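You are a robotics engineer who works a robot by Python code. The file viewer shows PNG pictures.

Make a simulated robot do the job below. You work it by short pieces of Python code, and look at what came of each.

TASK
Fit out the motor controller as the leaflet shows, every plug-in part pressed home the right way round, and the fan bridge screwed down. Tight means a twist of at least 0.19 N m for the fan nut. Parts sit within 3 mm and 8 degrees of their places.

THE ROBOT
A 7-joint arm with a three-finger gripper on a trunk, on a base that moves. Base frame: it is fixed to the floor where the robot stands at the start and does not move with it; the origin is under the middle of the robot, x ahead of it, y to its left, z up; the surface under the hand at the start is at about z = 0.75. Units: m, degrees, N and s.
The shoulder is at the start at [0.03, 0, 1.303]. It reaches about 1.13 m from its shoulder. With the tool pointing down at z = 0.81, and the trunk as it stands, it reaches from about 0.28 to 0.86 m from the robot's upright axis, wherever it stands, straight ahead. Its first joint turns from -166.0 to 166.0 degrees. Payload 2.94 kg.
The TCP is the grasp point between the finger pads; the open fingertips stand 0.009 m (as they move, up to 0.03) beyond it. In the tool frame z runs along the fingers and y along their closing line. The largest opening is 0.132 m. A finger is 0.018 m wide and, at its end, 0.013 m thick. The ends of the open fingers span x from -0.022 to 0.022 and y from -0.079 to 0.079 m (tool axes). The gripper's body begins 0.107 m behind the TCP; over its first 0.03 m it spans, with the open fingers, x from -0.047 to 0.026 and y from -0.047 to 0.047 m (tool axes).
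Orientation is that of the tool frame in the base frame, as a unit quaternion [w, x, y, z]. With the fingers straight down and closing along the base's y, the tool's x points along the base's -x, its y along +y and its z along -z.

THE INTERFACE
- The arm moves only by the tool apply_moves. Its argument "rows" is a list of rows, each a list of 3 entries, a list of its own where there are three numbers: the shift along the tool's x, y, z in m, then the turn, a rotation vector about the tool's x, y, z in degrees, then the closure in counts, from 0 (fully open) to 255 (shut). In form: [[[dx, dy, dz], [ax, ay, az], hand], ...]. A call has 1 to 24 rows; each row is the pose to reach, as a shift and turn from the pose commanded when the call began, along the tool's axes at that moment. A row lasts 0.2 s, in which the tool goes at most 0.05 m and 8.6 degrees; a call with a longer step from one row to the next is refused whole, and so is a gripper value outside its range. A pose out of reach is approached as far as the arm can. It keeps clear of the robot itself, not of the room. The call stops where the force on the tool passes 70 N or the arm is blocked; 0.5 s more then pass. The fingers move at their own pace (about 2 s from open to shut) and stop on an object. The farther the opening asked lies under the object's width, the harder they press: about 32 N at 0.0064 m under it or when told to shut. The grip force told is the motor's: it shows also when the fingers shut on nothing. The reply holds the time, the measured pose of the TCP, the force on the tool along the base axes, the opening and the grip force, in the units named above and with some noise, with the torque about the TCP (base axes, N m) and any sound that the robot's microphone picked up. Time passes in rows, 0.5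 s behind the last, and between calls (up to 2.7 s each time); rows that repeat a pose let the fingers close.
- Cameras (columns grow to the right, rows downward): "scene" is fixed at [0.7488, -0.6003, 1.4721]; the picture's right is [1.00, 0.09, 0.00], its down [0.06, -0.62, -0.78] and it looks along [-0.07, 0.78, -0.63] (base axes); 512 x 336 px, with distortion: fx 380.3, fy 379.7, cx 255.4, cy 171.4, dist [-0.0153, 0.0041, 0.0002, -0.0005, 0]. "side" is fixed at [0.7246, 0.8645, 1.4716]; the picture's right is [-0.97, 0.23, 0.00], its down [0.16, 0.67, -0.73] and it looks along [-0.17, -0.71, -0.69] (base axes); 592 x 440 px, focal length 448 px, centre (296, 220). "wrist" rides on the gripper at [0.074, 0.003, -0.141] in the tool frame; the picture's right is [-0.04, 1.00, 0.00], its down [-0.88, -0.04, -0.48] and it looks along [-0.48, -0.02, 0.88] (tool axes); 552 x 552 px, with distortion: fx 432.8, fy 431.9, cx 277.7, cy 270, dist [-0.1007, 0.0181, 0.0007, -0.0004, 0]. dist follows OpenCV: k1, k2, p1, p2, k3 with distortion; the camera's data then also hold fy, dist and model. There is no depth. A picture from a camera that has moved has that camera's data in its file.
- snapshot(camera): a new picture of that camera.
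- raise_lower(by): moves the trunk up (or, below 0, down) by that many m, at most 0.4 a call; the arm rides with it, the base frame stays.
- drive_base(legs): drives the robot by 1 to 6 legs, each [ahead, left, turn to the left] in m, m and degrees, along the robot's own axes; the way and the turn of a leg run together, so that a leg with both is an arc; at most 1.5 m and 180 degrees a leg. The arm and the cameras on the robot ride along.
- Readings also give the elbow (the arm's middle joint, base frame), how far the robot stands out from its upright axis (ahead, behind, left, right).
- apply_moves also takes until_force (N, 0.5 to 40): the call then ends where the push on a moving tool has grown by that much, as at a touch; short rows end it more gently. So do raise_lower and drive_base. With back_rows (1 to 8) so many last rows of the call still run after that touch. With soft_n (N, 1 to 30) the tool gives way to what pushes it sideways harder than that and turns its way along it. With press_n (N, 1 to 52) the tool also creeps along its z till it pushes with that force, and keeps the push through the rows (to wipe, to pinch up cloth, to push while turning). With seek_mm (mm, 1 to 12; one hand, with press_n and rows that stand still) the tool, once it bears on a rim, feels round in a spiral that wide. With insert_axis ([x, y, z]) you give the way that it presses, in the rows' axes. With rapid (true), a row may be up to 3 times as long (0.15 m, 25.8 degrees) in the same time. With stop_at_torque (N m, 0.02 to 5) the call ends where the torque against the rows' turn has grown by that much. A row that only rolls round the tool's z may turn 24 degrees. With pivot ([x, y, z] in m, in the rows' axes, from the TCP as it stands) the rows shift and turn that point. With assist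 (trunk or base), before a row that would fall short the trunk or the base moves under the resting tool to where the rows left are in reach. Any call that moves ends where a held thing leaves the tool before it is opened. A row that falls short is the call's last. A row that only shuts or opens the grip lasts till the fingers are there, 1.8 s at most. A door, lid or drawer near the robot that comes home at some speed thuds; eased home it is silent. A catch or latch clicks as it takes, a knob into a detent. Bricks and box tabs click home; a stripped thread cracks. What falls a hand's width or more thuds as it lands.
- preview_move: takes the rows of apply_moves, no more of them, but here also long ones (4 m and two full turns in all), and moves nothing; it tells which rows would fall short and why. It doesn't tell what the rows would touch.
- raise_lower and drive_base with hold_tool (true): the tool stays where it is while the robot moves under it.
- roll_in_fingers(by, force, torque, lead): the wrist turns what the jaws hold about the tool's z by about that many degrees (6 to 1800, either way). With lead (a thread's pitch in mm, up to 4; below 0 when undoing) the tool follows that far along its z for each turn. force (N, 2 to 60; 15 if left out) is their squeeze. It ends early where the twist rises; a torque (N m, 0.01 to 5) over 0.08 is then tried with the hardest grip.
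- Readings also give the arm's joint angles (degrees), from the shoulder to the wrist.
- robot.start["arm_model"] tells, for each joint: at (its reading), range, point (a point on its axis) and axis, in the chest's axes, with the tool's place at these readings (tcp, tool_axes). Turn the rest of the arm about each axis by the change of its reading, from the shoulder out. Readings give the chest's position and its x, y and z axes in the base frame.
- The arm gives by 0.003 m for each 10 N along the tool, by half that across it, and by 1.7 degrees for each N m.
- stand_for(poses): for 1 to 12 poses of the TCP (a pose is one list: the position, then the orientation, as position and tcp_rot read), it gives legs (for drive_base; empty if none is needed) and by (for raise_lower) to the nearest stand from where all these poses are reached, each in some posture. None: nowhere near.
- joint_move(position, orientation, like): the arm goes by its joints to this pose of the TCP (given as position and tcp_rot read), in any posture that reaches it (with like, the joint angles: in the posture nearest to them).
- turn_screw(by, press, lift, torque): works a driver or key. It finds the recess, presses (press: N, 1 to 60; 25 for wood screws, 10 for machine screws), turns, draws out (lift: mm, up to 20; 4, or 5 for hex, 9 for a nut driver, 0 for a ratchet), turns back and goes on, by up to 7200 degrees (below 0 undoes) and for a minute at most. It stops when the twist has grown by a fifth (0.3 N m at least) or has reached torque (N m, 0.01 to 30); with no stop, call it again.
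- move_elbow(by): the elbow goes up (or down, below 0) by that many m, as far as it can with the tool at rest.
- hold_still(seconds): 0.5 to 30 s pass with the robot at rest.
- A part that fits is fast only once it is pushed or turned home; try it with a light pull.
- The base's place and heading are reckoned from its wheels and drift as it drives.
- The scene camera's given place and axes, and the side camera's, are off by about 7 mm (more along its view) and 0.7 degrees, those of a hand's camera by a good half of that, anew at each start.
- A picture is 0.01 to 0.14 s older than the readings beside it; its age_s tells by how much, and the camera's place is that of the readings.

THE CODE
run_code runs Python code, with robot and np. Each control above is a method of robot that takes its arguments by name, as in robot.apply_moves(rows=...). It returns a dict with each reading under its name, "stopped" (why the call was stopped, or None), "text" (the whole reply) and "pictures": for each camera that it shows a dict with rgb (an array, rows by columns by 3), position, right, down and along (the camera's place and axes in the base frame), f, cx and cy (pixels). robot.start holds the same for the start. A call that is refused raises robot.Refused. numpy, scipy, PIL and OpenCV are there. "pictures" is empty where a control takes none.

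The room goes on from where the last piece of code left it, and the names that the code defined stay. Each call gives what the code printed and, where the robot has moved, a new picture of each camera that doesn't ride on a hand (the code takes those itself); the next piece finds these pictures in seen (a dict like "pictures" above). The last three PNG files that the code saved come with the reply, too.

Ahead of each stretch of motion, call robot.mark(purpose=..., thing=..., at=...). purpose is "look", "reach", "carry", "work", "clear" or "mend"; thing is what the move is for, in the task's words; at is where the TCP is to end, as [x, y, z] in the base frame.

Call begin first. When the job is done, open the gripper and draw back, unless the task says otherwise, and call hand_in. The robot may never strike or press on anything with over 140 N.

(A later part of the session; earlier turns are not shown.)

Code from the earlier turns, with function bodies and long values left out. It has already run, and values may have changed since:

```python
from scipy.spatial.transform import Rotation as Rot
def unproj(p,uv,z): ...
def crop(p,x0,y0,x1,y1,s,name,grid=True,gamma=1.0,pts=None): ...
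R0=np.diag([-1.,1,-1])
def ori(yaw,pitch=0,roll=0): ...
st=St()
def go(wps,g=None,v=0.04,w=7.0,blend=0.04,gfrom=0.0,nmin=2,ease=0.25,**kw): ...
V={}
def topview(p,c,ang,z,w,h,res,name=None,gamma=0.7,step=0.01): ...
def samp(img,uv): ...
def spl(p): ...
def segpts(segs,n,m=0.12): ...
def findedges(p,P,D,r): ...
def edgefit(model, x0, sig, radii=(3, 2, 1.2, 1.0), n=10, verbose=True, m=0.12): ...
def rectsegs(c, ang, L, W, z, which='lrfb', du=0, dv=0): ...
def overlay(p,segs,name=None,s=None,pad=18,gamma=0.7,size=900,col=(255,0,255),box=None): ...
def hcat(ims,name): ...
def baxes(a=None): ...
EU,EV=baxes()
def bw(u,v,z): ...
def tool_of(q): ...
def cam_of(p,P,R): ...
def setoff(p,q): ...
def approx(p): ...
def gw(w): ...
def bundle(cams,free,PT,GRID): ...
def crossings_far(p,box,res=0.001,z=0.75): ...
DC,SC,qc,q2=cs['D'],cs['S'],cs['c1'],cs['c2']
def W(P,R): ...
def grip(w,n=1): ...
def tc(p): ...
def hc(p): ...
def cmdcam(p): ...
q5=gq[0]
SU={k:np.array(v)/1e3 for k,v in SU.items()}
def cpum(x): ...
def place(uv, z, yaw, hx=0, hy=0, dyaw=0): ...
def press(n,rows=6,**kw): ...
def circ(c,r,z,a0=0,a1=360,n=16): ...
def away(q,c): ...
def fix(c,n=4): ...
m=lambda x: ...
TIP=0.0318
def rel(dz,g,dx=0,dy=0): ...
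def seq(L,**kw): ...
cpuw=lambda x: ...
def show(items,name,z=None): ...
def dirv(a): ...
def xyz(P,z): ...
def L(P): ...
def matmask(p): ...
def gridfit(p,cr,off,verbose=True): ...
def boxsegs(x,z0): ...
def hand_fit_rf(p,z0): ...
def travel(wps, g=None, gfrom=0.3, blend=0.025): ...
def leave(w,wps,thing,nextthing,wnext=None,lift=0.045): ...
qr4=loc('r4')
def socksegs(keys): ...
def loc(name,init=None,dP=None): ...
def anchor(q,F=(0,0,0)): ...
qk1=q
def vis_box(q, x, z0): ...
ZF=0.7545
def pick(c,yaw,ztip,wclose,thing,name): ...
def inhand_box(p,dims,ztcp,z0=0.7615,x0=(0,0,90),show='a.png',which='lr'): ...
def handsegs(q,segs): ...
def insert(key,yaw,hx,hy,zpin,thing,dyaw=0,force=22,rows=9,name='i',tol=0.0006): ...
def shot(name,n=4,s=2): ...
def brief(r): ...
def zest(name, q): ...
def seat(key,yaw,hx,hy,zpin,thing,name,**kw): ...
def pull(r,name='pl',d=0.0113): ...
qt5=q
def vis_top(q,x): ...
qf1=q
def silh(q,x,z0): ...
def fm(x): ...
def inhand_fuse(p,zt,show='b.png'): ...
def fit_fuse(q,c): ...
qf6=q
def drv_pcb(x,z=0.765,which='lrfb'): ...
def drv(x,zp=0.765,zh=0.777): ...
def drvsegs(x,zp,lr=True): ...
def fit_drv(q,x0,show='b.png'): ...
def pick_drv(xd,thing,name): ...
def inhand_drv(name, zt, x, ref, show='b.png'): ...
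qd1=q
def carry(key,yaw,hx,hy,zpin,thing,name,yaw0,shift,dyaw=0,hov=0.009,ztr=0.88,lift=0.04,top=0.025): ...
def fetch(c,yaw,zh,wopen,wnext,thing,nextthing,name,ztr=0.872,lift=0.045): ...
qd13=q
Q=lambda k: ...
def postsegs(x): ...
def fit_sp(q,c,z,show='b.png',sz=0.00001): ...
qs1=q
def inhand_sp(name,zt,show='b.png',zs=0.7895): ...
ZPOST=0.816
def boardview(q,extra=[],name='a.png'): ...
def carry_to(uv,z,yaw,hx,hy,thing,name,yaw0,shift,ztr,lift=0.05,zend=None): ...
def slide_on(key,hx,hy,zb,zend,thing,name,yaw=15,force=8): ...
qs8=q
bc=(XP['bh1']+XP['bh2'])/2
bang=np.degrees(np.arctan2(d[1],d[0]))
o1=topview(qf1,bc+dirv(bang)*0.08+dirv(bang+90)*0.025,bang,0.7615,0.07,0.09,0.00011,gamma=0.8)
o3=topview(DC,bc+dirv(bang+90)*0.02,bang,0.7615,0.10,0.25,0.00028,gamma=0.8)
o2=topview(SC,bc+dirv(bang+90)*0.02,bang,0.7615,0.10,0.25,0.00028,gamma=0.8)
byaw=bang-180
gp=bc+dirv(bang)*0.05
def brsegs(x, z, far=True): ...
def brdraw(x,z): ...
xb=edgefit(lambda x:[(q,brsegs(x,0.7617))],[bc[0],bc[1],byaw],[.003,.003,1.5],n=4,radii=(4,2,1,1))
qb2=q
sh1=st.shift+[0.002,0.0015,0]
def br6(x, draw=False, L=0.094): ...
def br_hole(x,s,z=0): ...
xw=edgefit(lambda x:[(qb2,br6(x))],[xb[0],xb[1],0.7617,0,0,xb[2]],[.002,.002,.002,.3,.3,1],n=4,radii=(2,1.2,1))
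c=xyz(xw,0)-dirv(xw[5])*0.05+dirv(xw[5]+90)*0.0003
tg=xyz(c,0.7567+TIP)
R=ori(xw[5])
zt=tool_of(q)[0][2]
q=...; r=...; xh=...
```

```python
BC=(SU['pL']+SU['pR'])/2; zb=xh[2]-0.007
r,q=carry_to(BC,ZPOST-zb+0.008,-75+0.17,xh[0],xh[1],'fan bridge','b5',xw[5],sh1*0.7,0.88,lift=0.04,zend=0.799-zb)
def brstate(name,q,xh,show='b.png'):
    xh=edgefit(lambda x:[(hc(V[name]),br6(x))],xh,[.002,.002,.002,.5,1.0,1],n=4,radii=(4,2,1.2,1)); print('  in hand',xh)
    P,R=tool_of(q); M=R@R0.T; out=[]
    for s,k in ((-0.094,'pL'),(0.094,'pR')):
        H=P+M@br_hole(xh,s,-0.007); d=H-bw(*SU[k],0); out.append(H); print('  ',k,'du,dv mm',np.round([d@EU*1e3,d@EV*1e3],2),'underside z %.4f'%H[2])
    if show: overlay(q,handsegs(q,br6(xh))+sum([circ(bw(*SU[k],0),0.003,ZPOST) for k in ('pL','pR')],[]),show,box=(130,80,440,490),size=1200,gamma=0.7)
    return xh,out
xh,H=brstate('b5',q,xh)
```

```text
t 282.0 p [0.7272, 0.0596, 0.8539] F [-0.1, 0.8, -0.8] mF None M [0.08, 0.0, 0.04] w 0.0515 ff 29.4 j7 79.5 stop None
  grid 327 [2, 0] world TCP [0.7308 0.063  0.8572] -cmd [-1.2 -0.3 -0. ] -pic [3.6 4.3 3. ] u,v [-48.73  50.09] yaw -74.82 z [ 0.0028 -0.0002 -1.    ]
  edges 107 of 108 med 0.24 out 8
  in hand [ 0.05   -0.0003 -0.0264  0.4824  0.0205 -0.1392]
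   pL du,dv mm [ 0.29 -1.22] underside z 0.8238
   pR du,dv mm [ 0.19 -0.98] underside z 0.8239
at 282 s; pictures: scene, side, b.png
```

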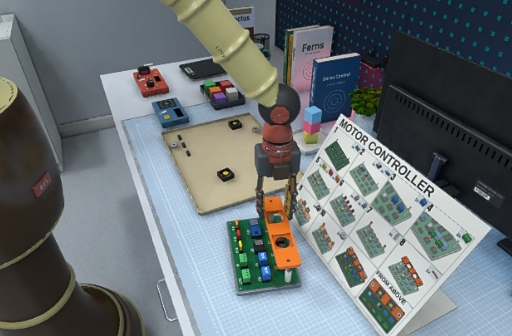

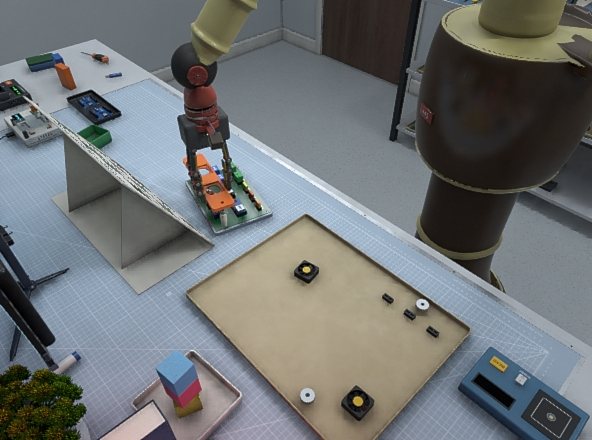

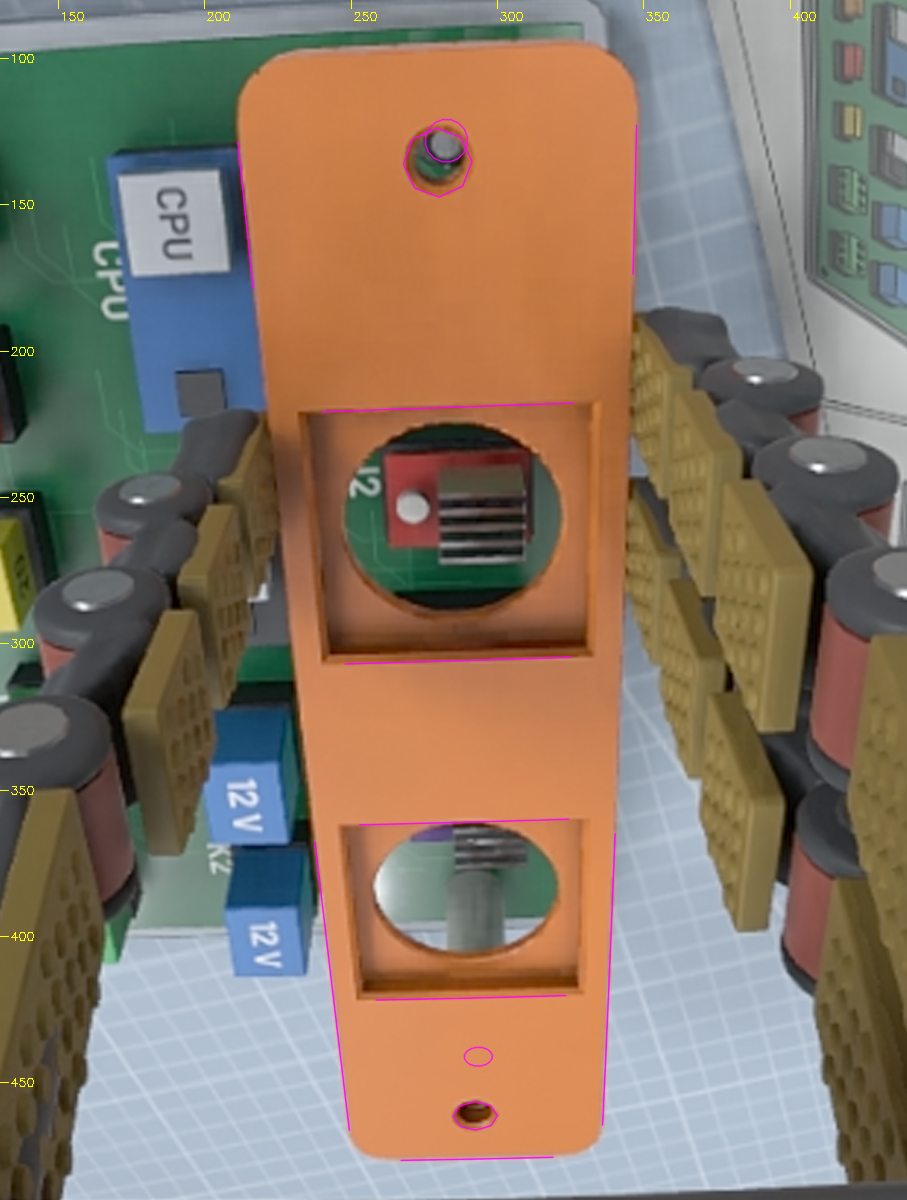

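```python
anchor(q)
corr=-0.0002*EU+0.0008*EV
r=go([(st.p+corr+[0,0,-0.004],st.R),(st.p+corr+[0,0,-0.0062],st.R)],v=0.004,blend=0.002)
shot('b6',s=0); q=loc('b6'); xh,H=brstate('b6',q,xh,None)
e=[np.linalg.norm((h-bw(*SU[k],0))[:2]) for h,k in zip(H,('pL','pR'))]
if max(e)<0.0009:
    em=np.mean([(h-bw(*SU[k],0))[:2] for h,k in zip(H,('pL','pR'))],0); dz=np.mean([h[2] for h in H])-0.799
    r=go([(st.p-np.r_[em*0.7,0.0015],st.R),(st.p-np.r_[em*0.7,dz],st.R)],v=0.003,blend=0.001,until_force=7)
    shot('b7',s=0); q=loc('b7'); xh,H=brstate('b7',q,xh)
```

```text
t 283.0 p [0.7279, 0.0587, 0.847] F [0.0, -0.1, -1.1] mF None M [0.03, -0.01, 0.0] w 0.0515 ff 29.9 j7 79.5 stop None
  grid 307 [2, 0] world TCP [0.7324 0.0633 0.8499] -cmd [ 0.9 -0.2 -1.1] -pic [2.7 4.4 3.2] u,v [-48.53  51.73] yaw -74.83 z [ 0.0004  0.0008 -1.    ]
  edges 107 of 108 med 0.25 out 8
  in hand [ 0.05   -0.0004 -0.0264  0.5759  0.0198 -0.1277]
   pL du,dv mm [0.46 0.34] underside z 0.8166
   pR du,dv mm [0.36 0.56] underside z 0.8164
t 284.7 p [0.7282, 0.0582, 0.8313] F [0.6, 0.5, 0.6] mF None M [0.07, 0.04, 0.02] w 0.0515 ff 30.5 j7 79.6 stop None
  grid 250 [2, 0] world TCP [0.7322 0.0635 0.8341] -cmd [ 1.1 -0.2  0.6] -pic [2.8 4.5 2.7] u,v [-48.76  51.58] yaw -74.83 z [ 0.0007 -0.0003 -1.    ]
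  edges 107 of 108 med 0.26 out 5
  in hand [ 0.0493 -0.0003 -0.0255  0.5755  0.1872 -0.2003]
   pL du,dv mm [-0.5   0.36] underside z 0.8018
   pR du,dv mm [-0.6   0.36] underside z 0.8013
at 285 s; pictures: scene, side, b.png
```

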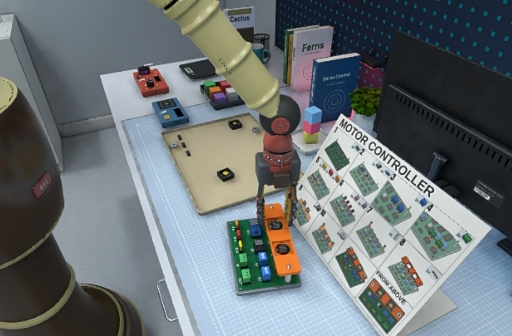

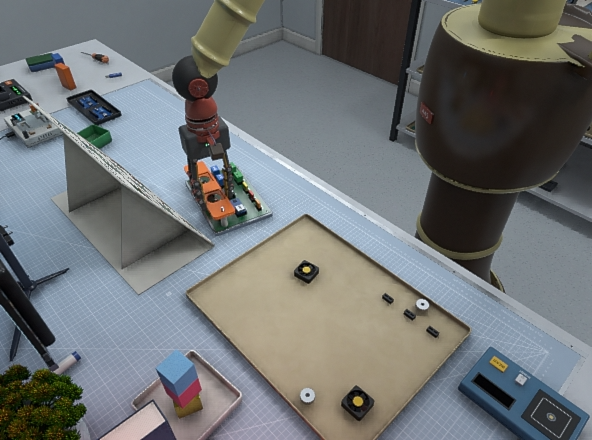

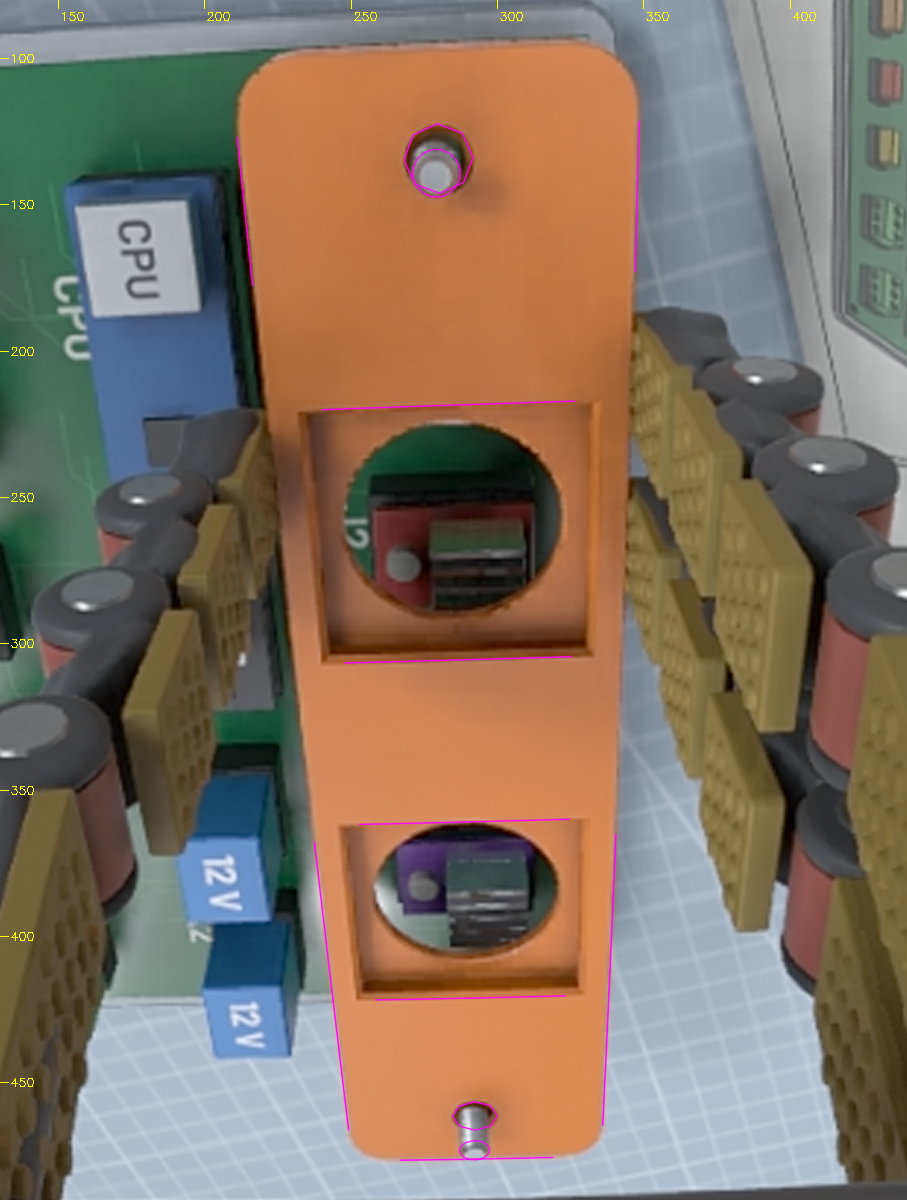

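```python
anchor(q)
r=go([(st.p+[-0.0002,0,-0.0028],st.R)],v=0.0015,ease=0.1,until_force=5)
shot('b8',s=0); q=loc('b8'); xh,H=brstate('b8',q,xh,None); qb8=q; rb8=r
def fansegs(x,z,which='lrfb',a=0.040): 
    return [(p0+(p1-p0)*0.08,p1-(p1-p0)*0.08) for p0,p1 in rectsegs(x[:2],x[2],a,a,z,which)]
def fanm(q,x,zt,a=0.040):
    S=circ(x[:2],0.0075,zt,n=8); c=xyz(x,0)
    for t,b in zip(fansegs(x,zt,a=a),fansegs(x,ZF,a=a)):
        mid=(b[0]+b[1])/2; n=xyz(mid,0)-c; n/=np.linalg.norm(n); d=q['position']-mid
        S.append(b if n@d>0 else t)
    return S
xa=edgefit(lambda x:[(qq,fanm(qq,x,x[3],x[4])) for qq in (qt5,qd1,qs1,qk1)],[0.5726,0.284,46,0.7677,0.040],[.002,.002,5,.002,.001],n=4,radii=(5,3,1.5,1)); print(xa)
xb2=edgefit(lambda x:[(qq,fanm(qq,x,xa[3],xa[4])) for qq in (qd13,DC)],[0.5613,0.5717,-59],[.002,.002,5],n=4,radii=(5,3,1.5,1)); print(xb2)
hcat([overlay(qq,boxsegs(np.r_[xa[:3],xa[4],xa[4],xa[3]],ZF)+circ(xa[:2],0.0075,xa[3]),size=480,pad=8,gamma=0.5) for qq in (qt5,qk1)]+[overlay(qd13,boxsegs(np.r_[xb2[:3],xa[4],xa[4],xa[3]],ZF),size=480,pad=8,gamma=0.5)],'a.png')
```

```text
t 285.9 p [0.7283, 0.0581, 0.8313] F [0.2, 0.3, 0.1] mF None M [-0.12, 0.01, -0.04] w 0.0515 ff 30.3 j7 79.6 stop stopped in row 3: the force on the tool changed by as much as was asked; the commanded pose now lies on the row's line, as far along as the tool got
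  grid 249 [2, 0] world TCP [0.7323 0.0633 0.8341] -cmd [4.  5.2 2.8] -pic [2.8 4.4 2.7] u,v [-48.57  51.6 ] yaw -74.85 z [ 0.0011 -0.0003 -1.    ]
  edges 106 of 108 med 0.24 out 5
  in hand [ 0.0492 -0.0003 -0.0253  0.4944  0.2747 -0.2406]
   pL du,dv mm [-0.4   0.52] underside z 0.8022
   pR du,dv mm [-0.5   0.31] underside z 0.8014
  edges 187 of 192 med 0.33 out 28
[ 0.5728  0.284  40.704   0.7691  0.0395]
  edges 96 of 96 med 0.45 out 25
[  0.5615   0.5714 -58.0241]
at 286 s; pictures: scene, side, a.png
```

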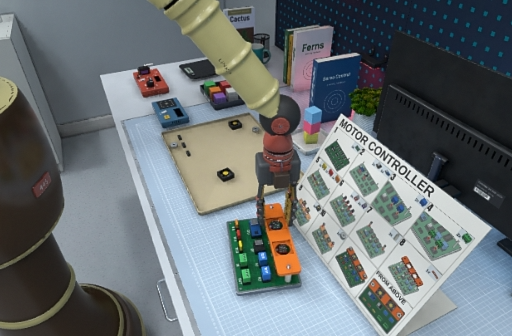

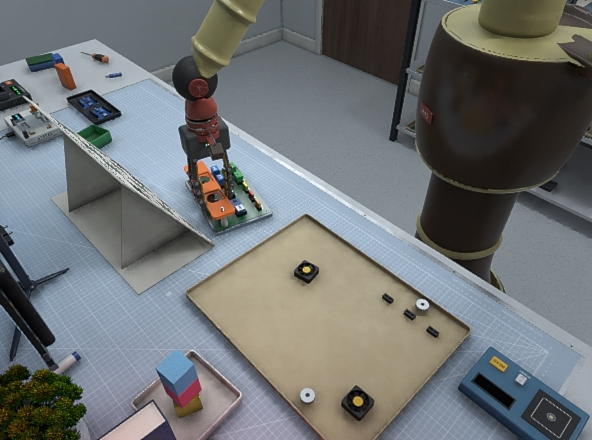

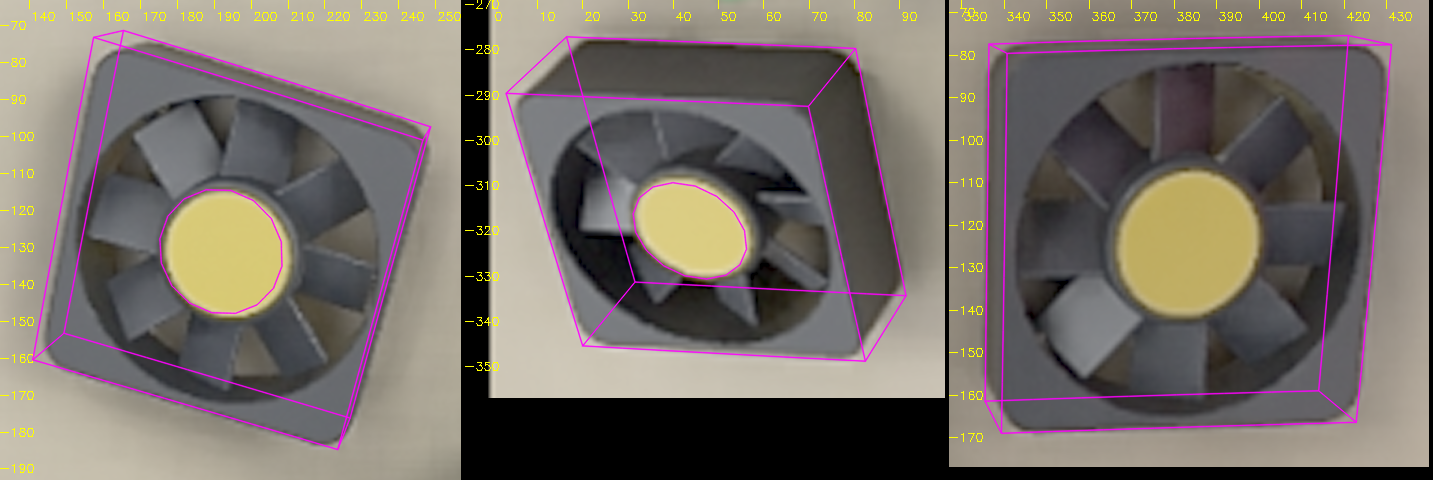

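```python
anchor(qb8); st.p=st.p+[0.0015,0.001,0]
q=fetch(xa,xa[2]-90,0.816,0.060,0.050,'fan bridge','fan','n1',ztr=0.875,lift=0.035)
FZ=0.7685
def fanm(q,x,zt,a=0.040,zf=ZF):
    S=circ(x[:2],0.008,zt,n=8); c=xyz(x,0)
    for t,b in zip(fansegs(x,zt,a=a),fansegs(x,zf,a=a)):
        mid=(b[0]+b[1])/2; n=xyz(mid,0)-c; n/=np.linalg.norm(n); d=q['position']-mid
        S.append(b if n@d>0 else t)
    return S
xf=edgefit(lambda x:[(q,fanm(q,x,x[3],x[4]))],[xa[0],xa[1],xa[2],FZ,0.040],[.002,.002,3,.002,.001],n=5,radii=(4,2,1.2,1)); print(xf)
overlay(q,boxsegs(np.r_[xf[:3],xf[4],xf[4],xf[3]],ZF)+circ(xf[:2],0.008,xf[3]),'b.png',size=700,gamma=0.5); pass
```

```text
t 286.8 p [0.7282, 0.0604, 0.8315] F [0.1, -0.6, 0.2] mF [-0.45, -0.24, 0.18] M [0.0, 0.02, -0.04] w 0.06 ff 0.1 j7 79.8 stop None
t 289.4 p [0.5677, 0.2788, 0.8125] F [0.1, 0.5, -0.1] mF None M [-0.02, -0.01, 0.0] w 0.05 ff 0.1 j7 76.7 stop None
  grid 201 [2, 0] world TCP [0.5719 0.284  0.816 ] -cmd [-0.9  0.   0. ] -pic [5.8 4.5 2.5] u,v [-303.33  -46.17] yaw -49.45 z [ 0.0007  0.0006 -1.    ]
  edges 60 of 60 med 0.20 out 0
[ 0.5728  0.2838 40.833   0.7679  0.0401]
at 289 s; pictures: scene, side, w.png, b.png
```

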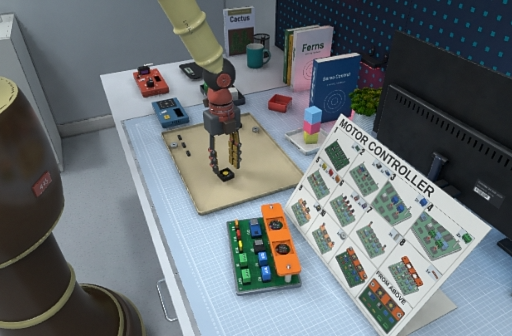

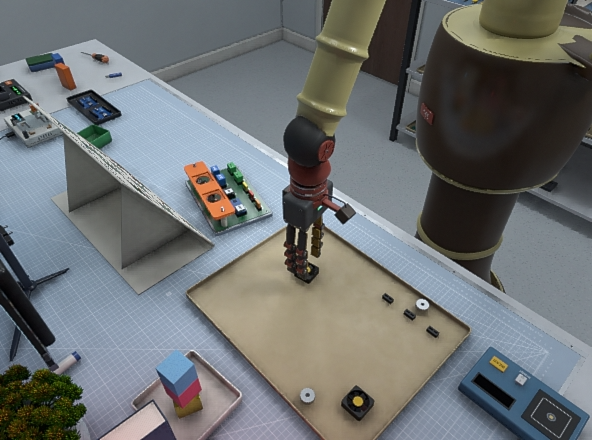

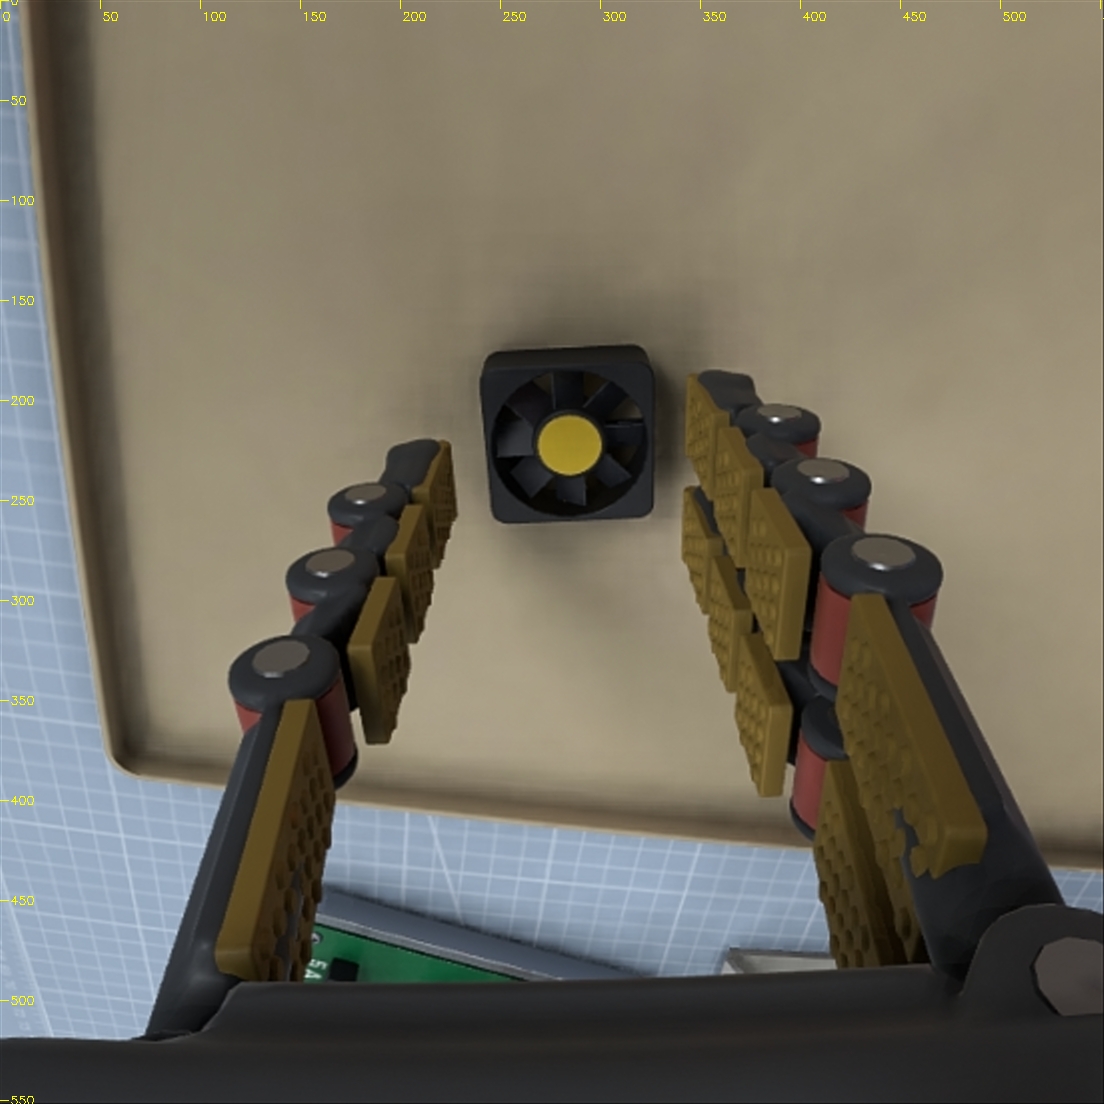

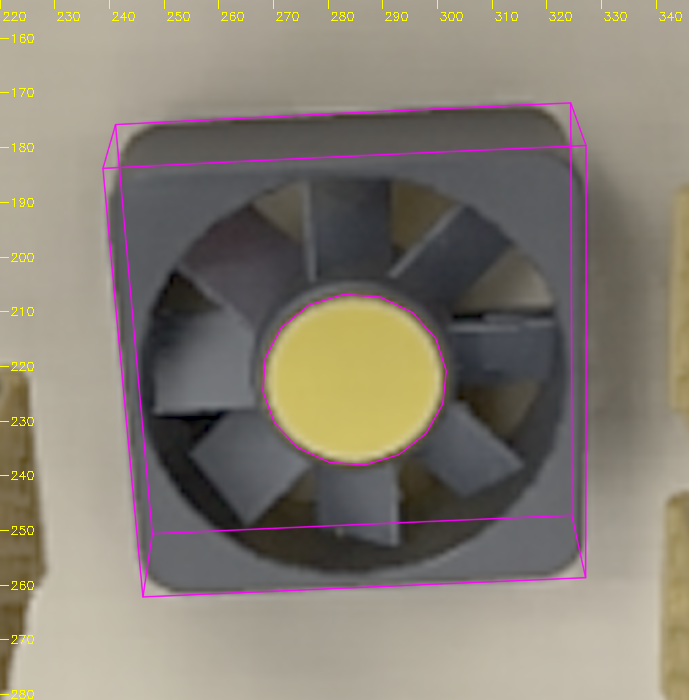

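```python
print(xf, tool_of(q)[0])
overlay(q,fanm(q,xf[:3],xf[3]),'a.png',pad=60,size=800)
s_=fix('side'); c_=fix('scene')
crop(s_,0,0,592,440,2,'b.png'); crop(c_,0,0,512,336,2,'c.png');
```

```text
[ 0.5728  0.2838 40.833   0.7679  0.0401] [0.5719 0.284  0.816 ]
at 289 s; pictures: a.png, b.png, c.png
```

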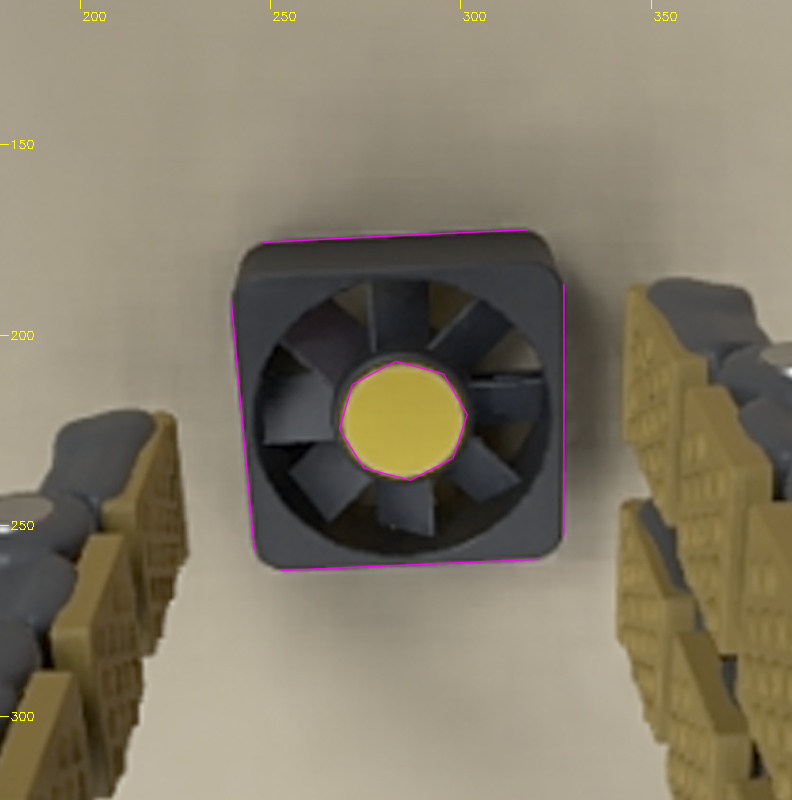

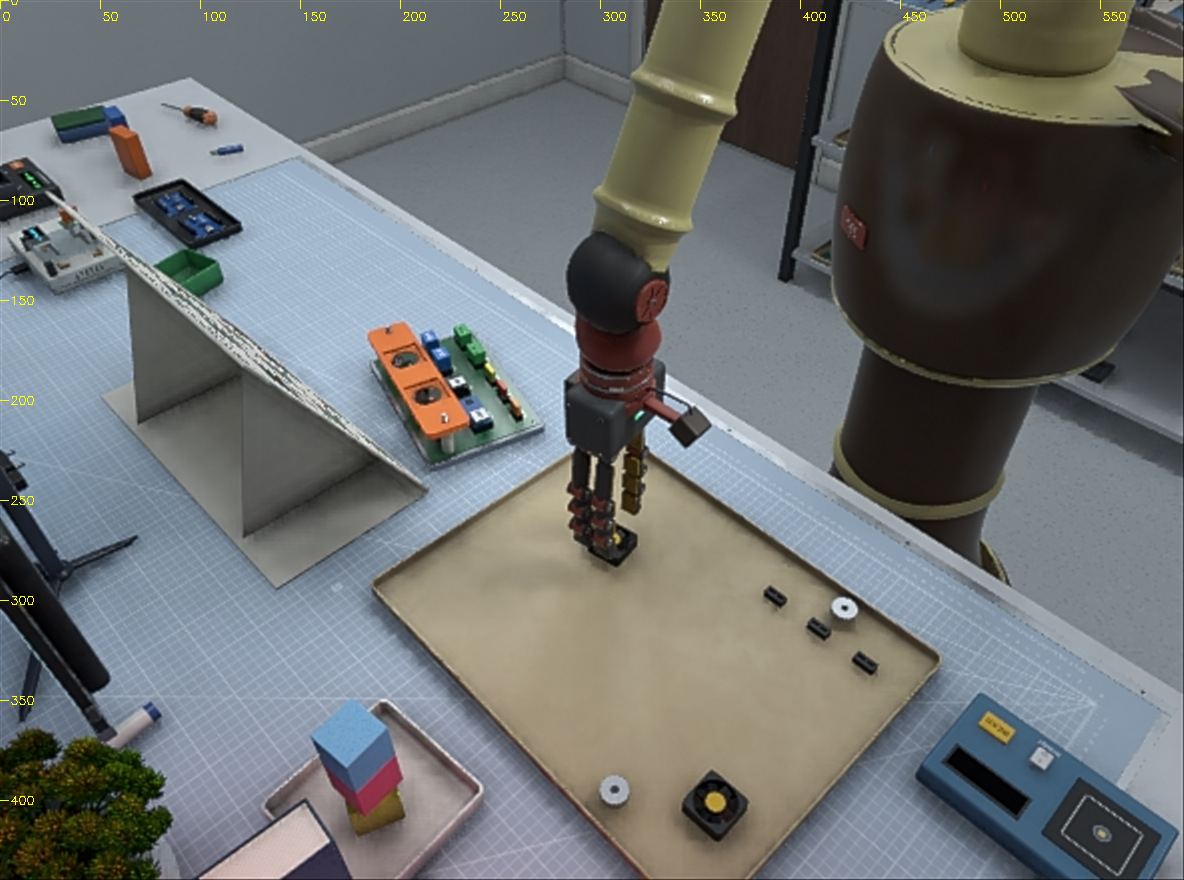

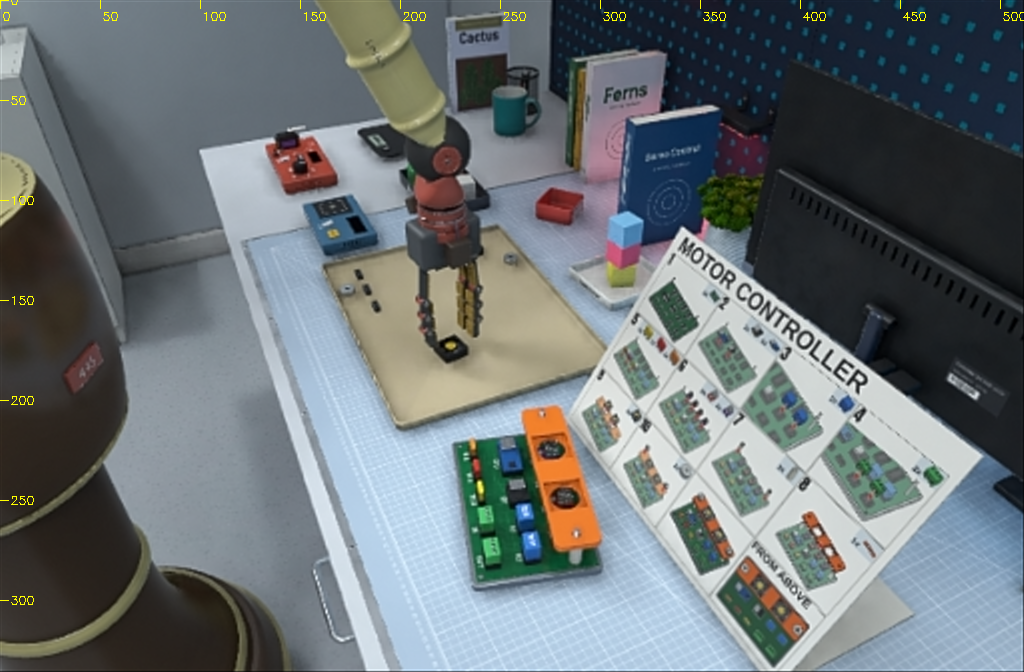

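```python
print(list(V.keys()))
c_=fix('scene',8)
crop(c_,285,185,425,336,6,'c.png');
```

```text
['b1', 'l1', 'l2', 'l2b', 'c1', 'w0', 'c2', 'c3', 'c4', 'c5', 'c6', 'c7', 'c8', 'c9', 'c10', 'c11', 'r1', 'r2', 'r3', 'r4', 'r5', 'r6', 'k1', 'k2', 'k3', 'k4a', 'k4', 'k4p', 'k5', 'k6', 'k7', 'k8', 'k9a', 'k9b', 'k9', 'k9p', 'k10', 't1', 't2', 't3', 't4a', 't4', 't4p', 't5', 't6', 't7', 't8a', 't8', 't8p', 'f1', 'f2', 'f3', 'f4', 'f5a', 'f5', 'f5p', 'f6', 'f7', 'f8', 'f9a', 'f9', 'f9p', 'f10', 'f11', 'f12', 'f13a', 'f13', 'f13p', 'd1', 'd2o', 'd2', 'd3', 'd4a', 'd4', 'd4p', 'd5', 'd6o', 'd6', 'd7', 'd8a', 'd8', 'd8p', 'd9', 'd10o', 'd10', 'd11', 'd12a', 'd12', 'd12p', 'd13', 'd14o', 'd14', 'd15', 'd16a', 'd16', 'd16p', 's1', 's2', 's3', 's4a', 's4', 's5', 's6', 's7', 's8a', 's8', 'b2', 'b3', 'b4', 'b5', 'b6', 'b7', 'b8', 'n1']
at 289 s; pictures: c.png
```

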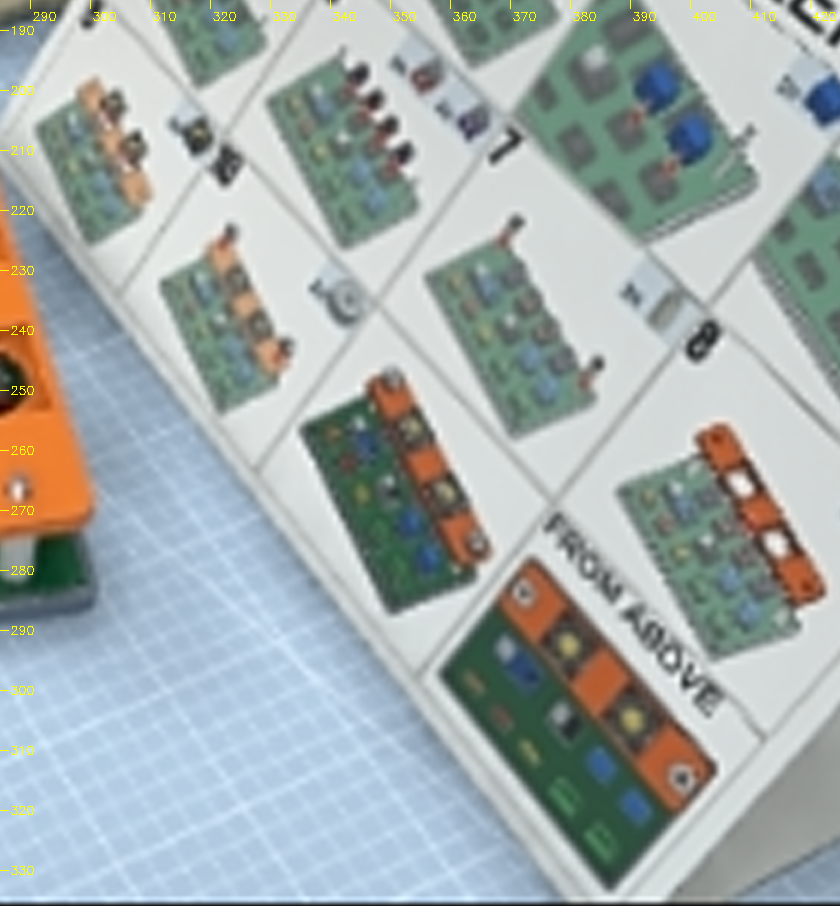

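```python
crop(V['l2b'],0,0,552,552,2,'a.png'); crop(V['l1'],0,0,552,552,2,'b.png');
```

```text
at 289 s; pictures: a.png, b.png
```

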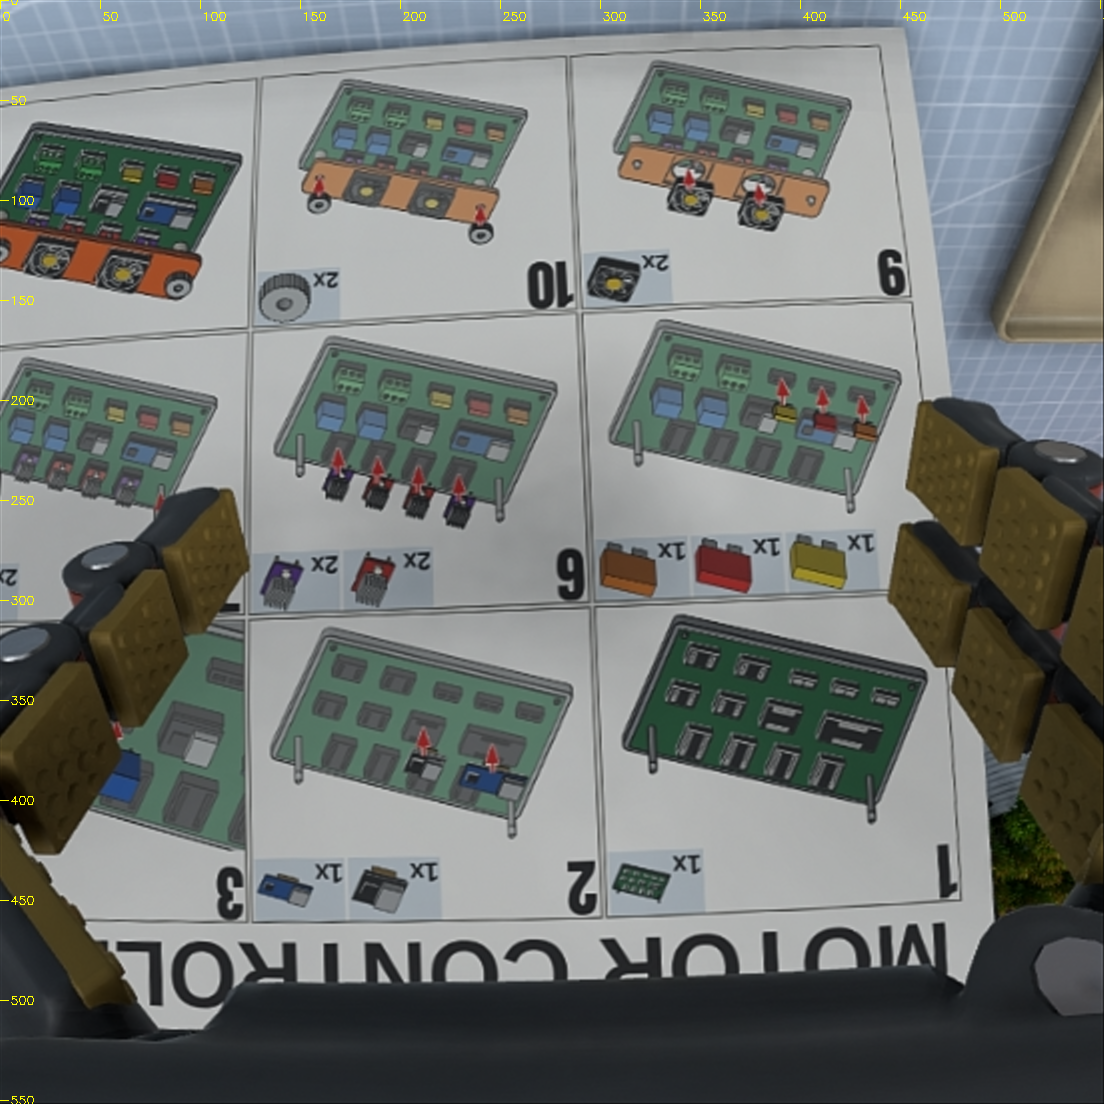

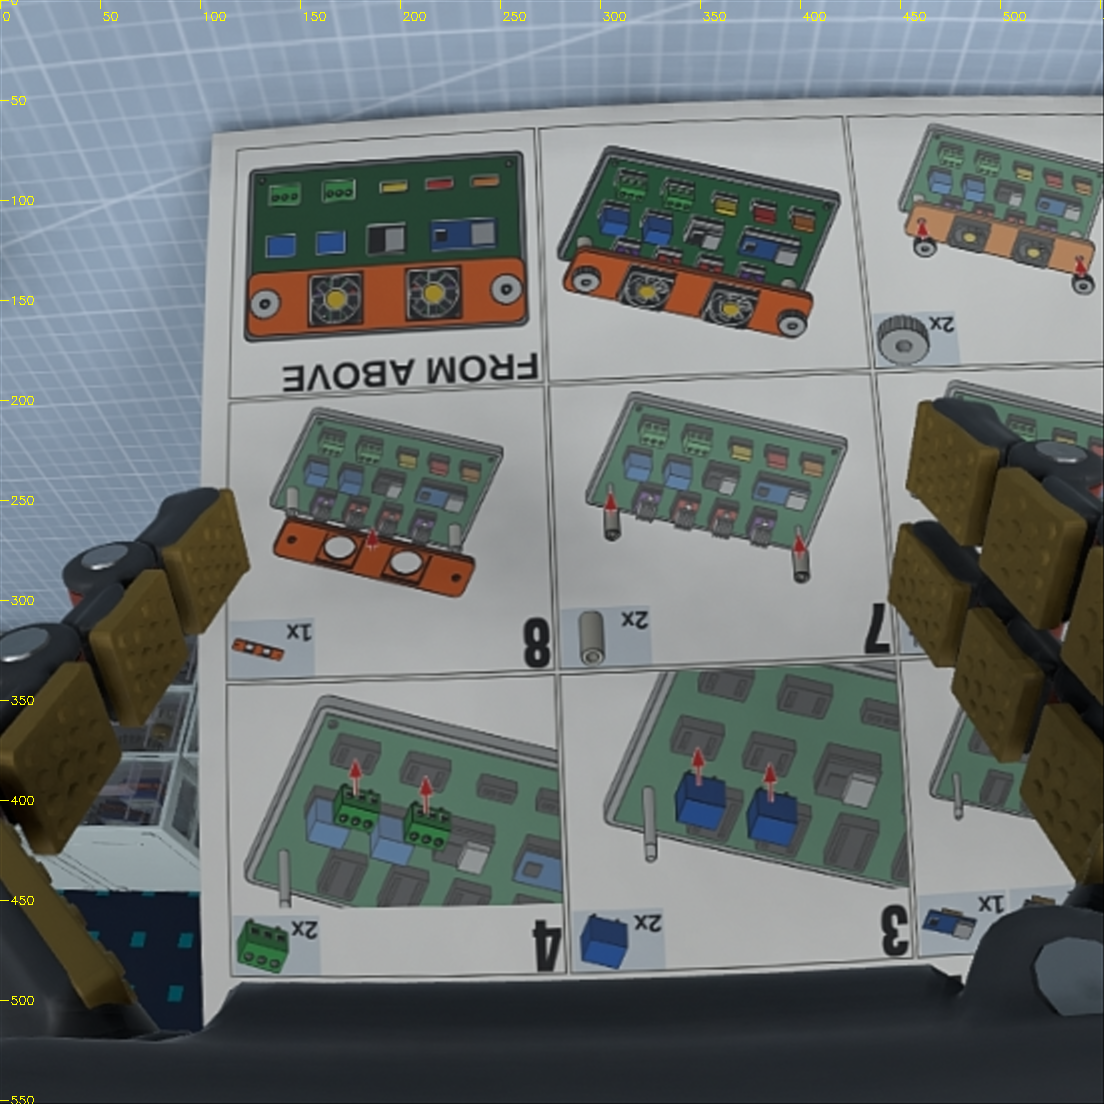

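```python
anchor(q); sh1=st.shift+[0.0015,0.001,0]
r,q=pick(xf[:2]-np.array([0.0005,0]),xf[2]-90,0.7612,0.031,'fan','n2'); st.yaw=xf[2]-90
print(r['text'])
crop(V['n2'],170,130,400,360,4,'a.png');
```

```text
t 290.8 p [0.5683, 0.2784, 0.7909] F [-0.1, 0.3, -0.2] mF None M [-0.02, 0.03, 0.03] w 0.05 ff 0.1 j7 76.2 stop None
t 292.3 p [0.5685, 0.2781, 0.7912] F [0.4, 0.5, 0.5] mF [0.06, -0.2, 0.2] M [-0.02, 0.03, -0.01] w 0.0399 ff 30.8 j7 76.3 stop None
  grid 118 [2, 0] world TCP [0.5731 0.284  0.7932] -cmd [0.8 0.3 0.2] -pic [5.1 4.3 3.3] u,v [-302.99  -45.  ] yaw -49.02 z [-0.0042  0.     -1.    ]
time_s: 292.3
position: [0.5685, 0.2781, 0.7912]
tcp_rot: [-0.002, 0.415, 0.91, -0.003]
contact_force: [0.4, 0.5, 0.5]
mean force: [0.06, -0.2, 0.2]
moment: [-0.02, 0.03, -0.01]
gripper_width: 0.0399
finger_force: 30.8
joint angles: [-27.3, 48.7, 37.8, 69.3, 0.0, 24.1, 76.3]
elbow: [0.3821, 0.1796, 1.4208]
joints allow a turn about the tool's z of: [90.0, -240.0]
trunk travel left (down, up): [-0.367, 0.173]
robot x, y, heading: [0.0006, -0.0015, 0.2]
stands out: [0.634, 0.27, 0.361, 0.27]
chest position: [0.007, 0.0049, 1.3029]
chest axes: [[1.0, 0.0, -0.0054], [0.0, 1.0, -0.0035], [0.0054, 0.0035, 1.0]]
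at 292 s; pictures: scene, side, a.png
```

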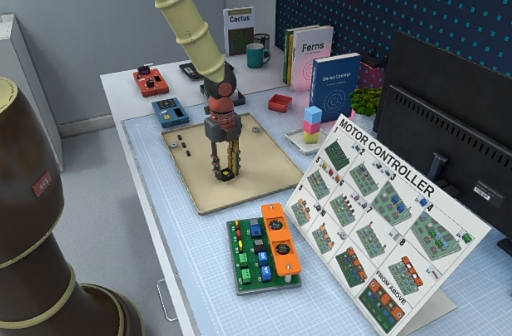

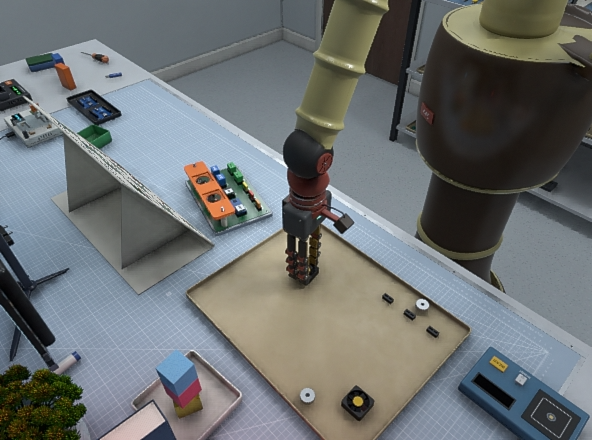

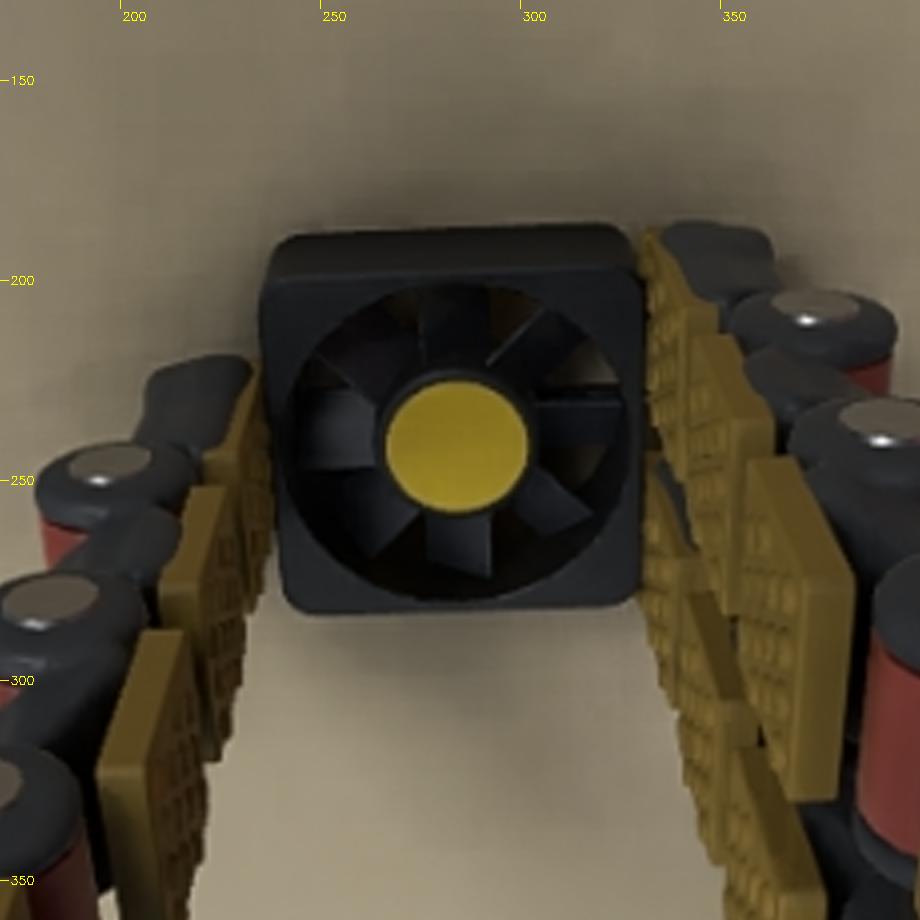

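```python
zt=zest('n2',q); zbF=ZF-zt
def fanhand(name,zb,x0=(0,0,0)):
    h=hc(V[name])
    x=edgefit(lambda x:[(h,fanm(h,x,zb+0.0134,zf=zb))],x0,[0.002,0.002,2])
    overlay(h,fanm(h,x,zb+0.0134,zf=zb),'a.png',pad=30,size=800,gamma=0.5)
    print('in hand mm',np.round(x[:2]*1e3,2),'ang %.2f'%x[2],'zb %.4f'%zb); return x
xh=fanhand('n2',zbF)
h=hc(V['n2']); print(edgefit(lambda x:[(h,fanm(h,x[:3],x[3]+0.0134,zf=x[3]))],list(xh)+[zbF],[0.002,0.002,2,0.003]))
```

```text
z estimates [0.793  0.7925 0.7932]
  edges 120 of 120 med 0.30 out 1
in hand mm [ 0.43 -0.02] ang -0.23 zb -0.0385
  edges 120 of 120 med 0.20 out 0
[-0.0001 -0.     -0.2694 -0.0374]
at 292 s; pictures: a.png
```

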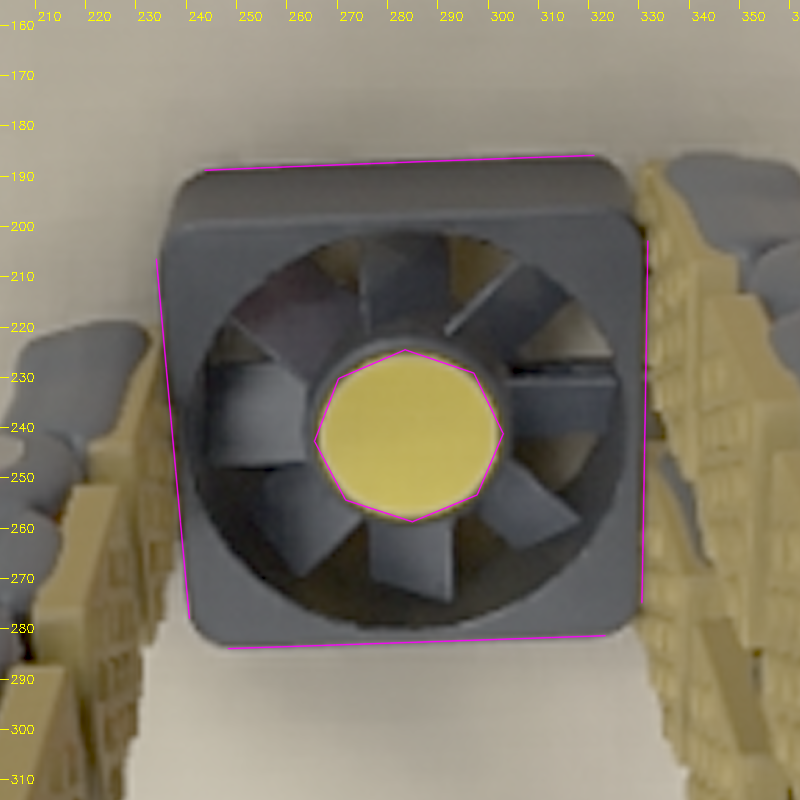

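```python
print(BC)
anchor(q); hx,hy,zbF=0.0002,0.0,-0.038
SU['fR']=(BC[0]+0.038,BC[1]); SU['fL']=(BC[0]-0.038,BC[1])
r,q=carry_to(SU['fR'],0.862,-75,hx,hy,'fan','n3',st.yaw,sh1,0.888,zend=0.841)
crop(V['n3'],120,60,450,390,3,'a.png');
```

```text
[0.0011 0.0512]
t 295.7 p [0.7495, -0.0263, 0.8616] F [0.0, -0.7, 0.0] mF None M [0.0, -0.01, -0.01] w 0.0399 ff 30.7 j7 72.7 stop None
  grid 440 [2, 0] world TCP [ 0.7522 -0.0221  0.8639] -cmd [-2.3 -0.8  1.9] -pic [2.2 4.4 2.8] u,v [39.   48.74] yaw -74.93 z [ 0.0026  0.0005 -1.    ]
at 296 s; pictures: scene, side, a.png
```

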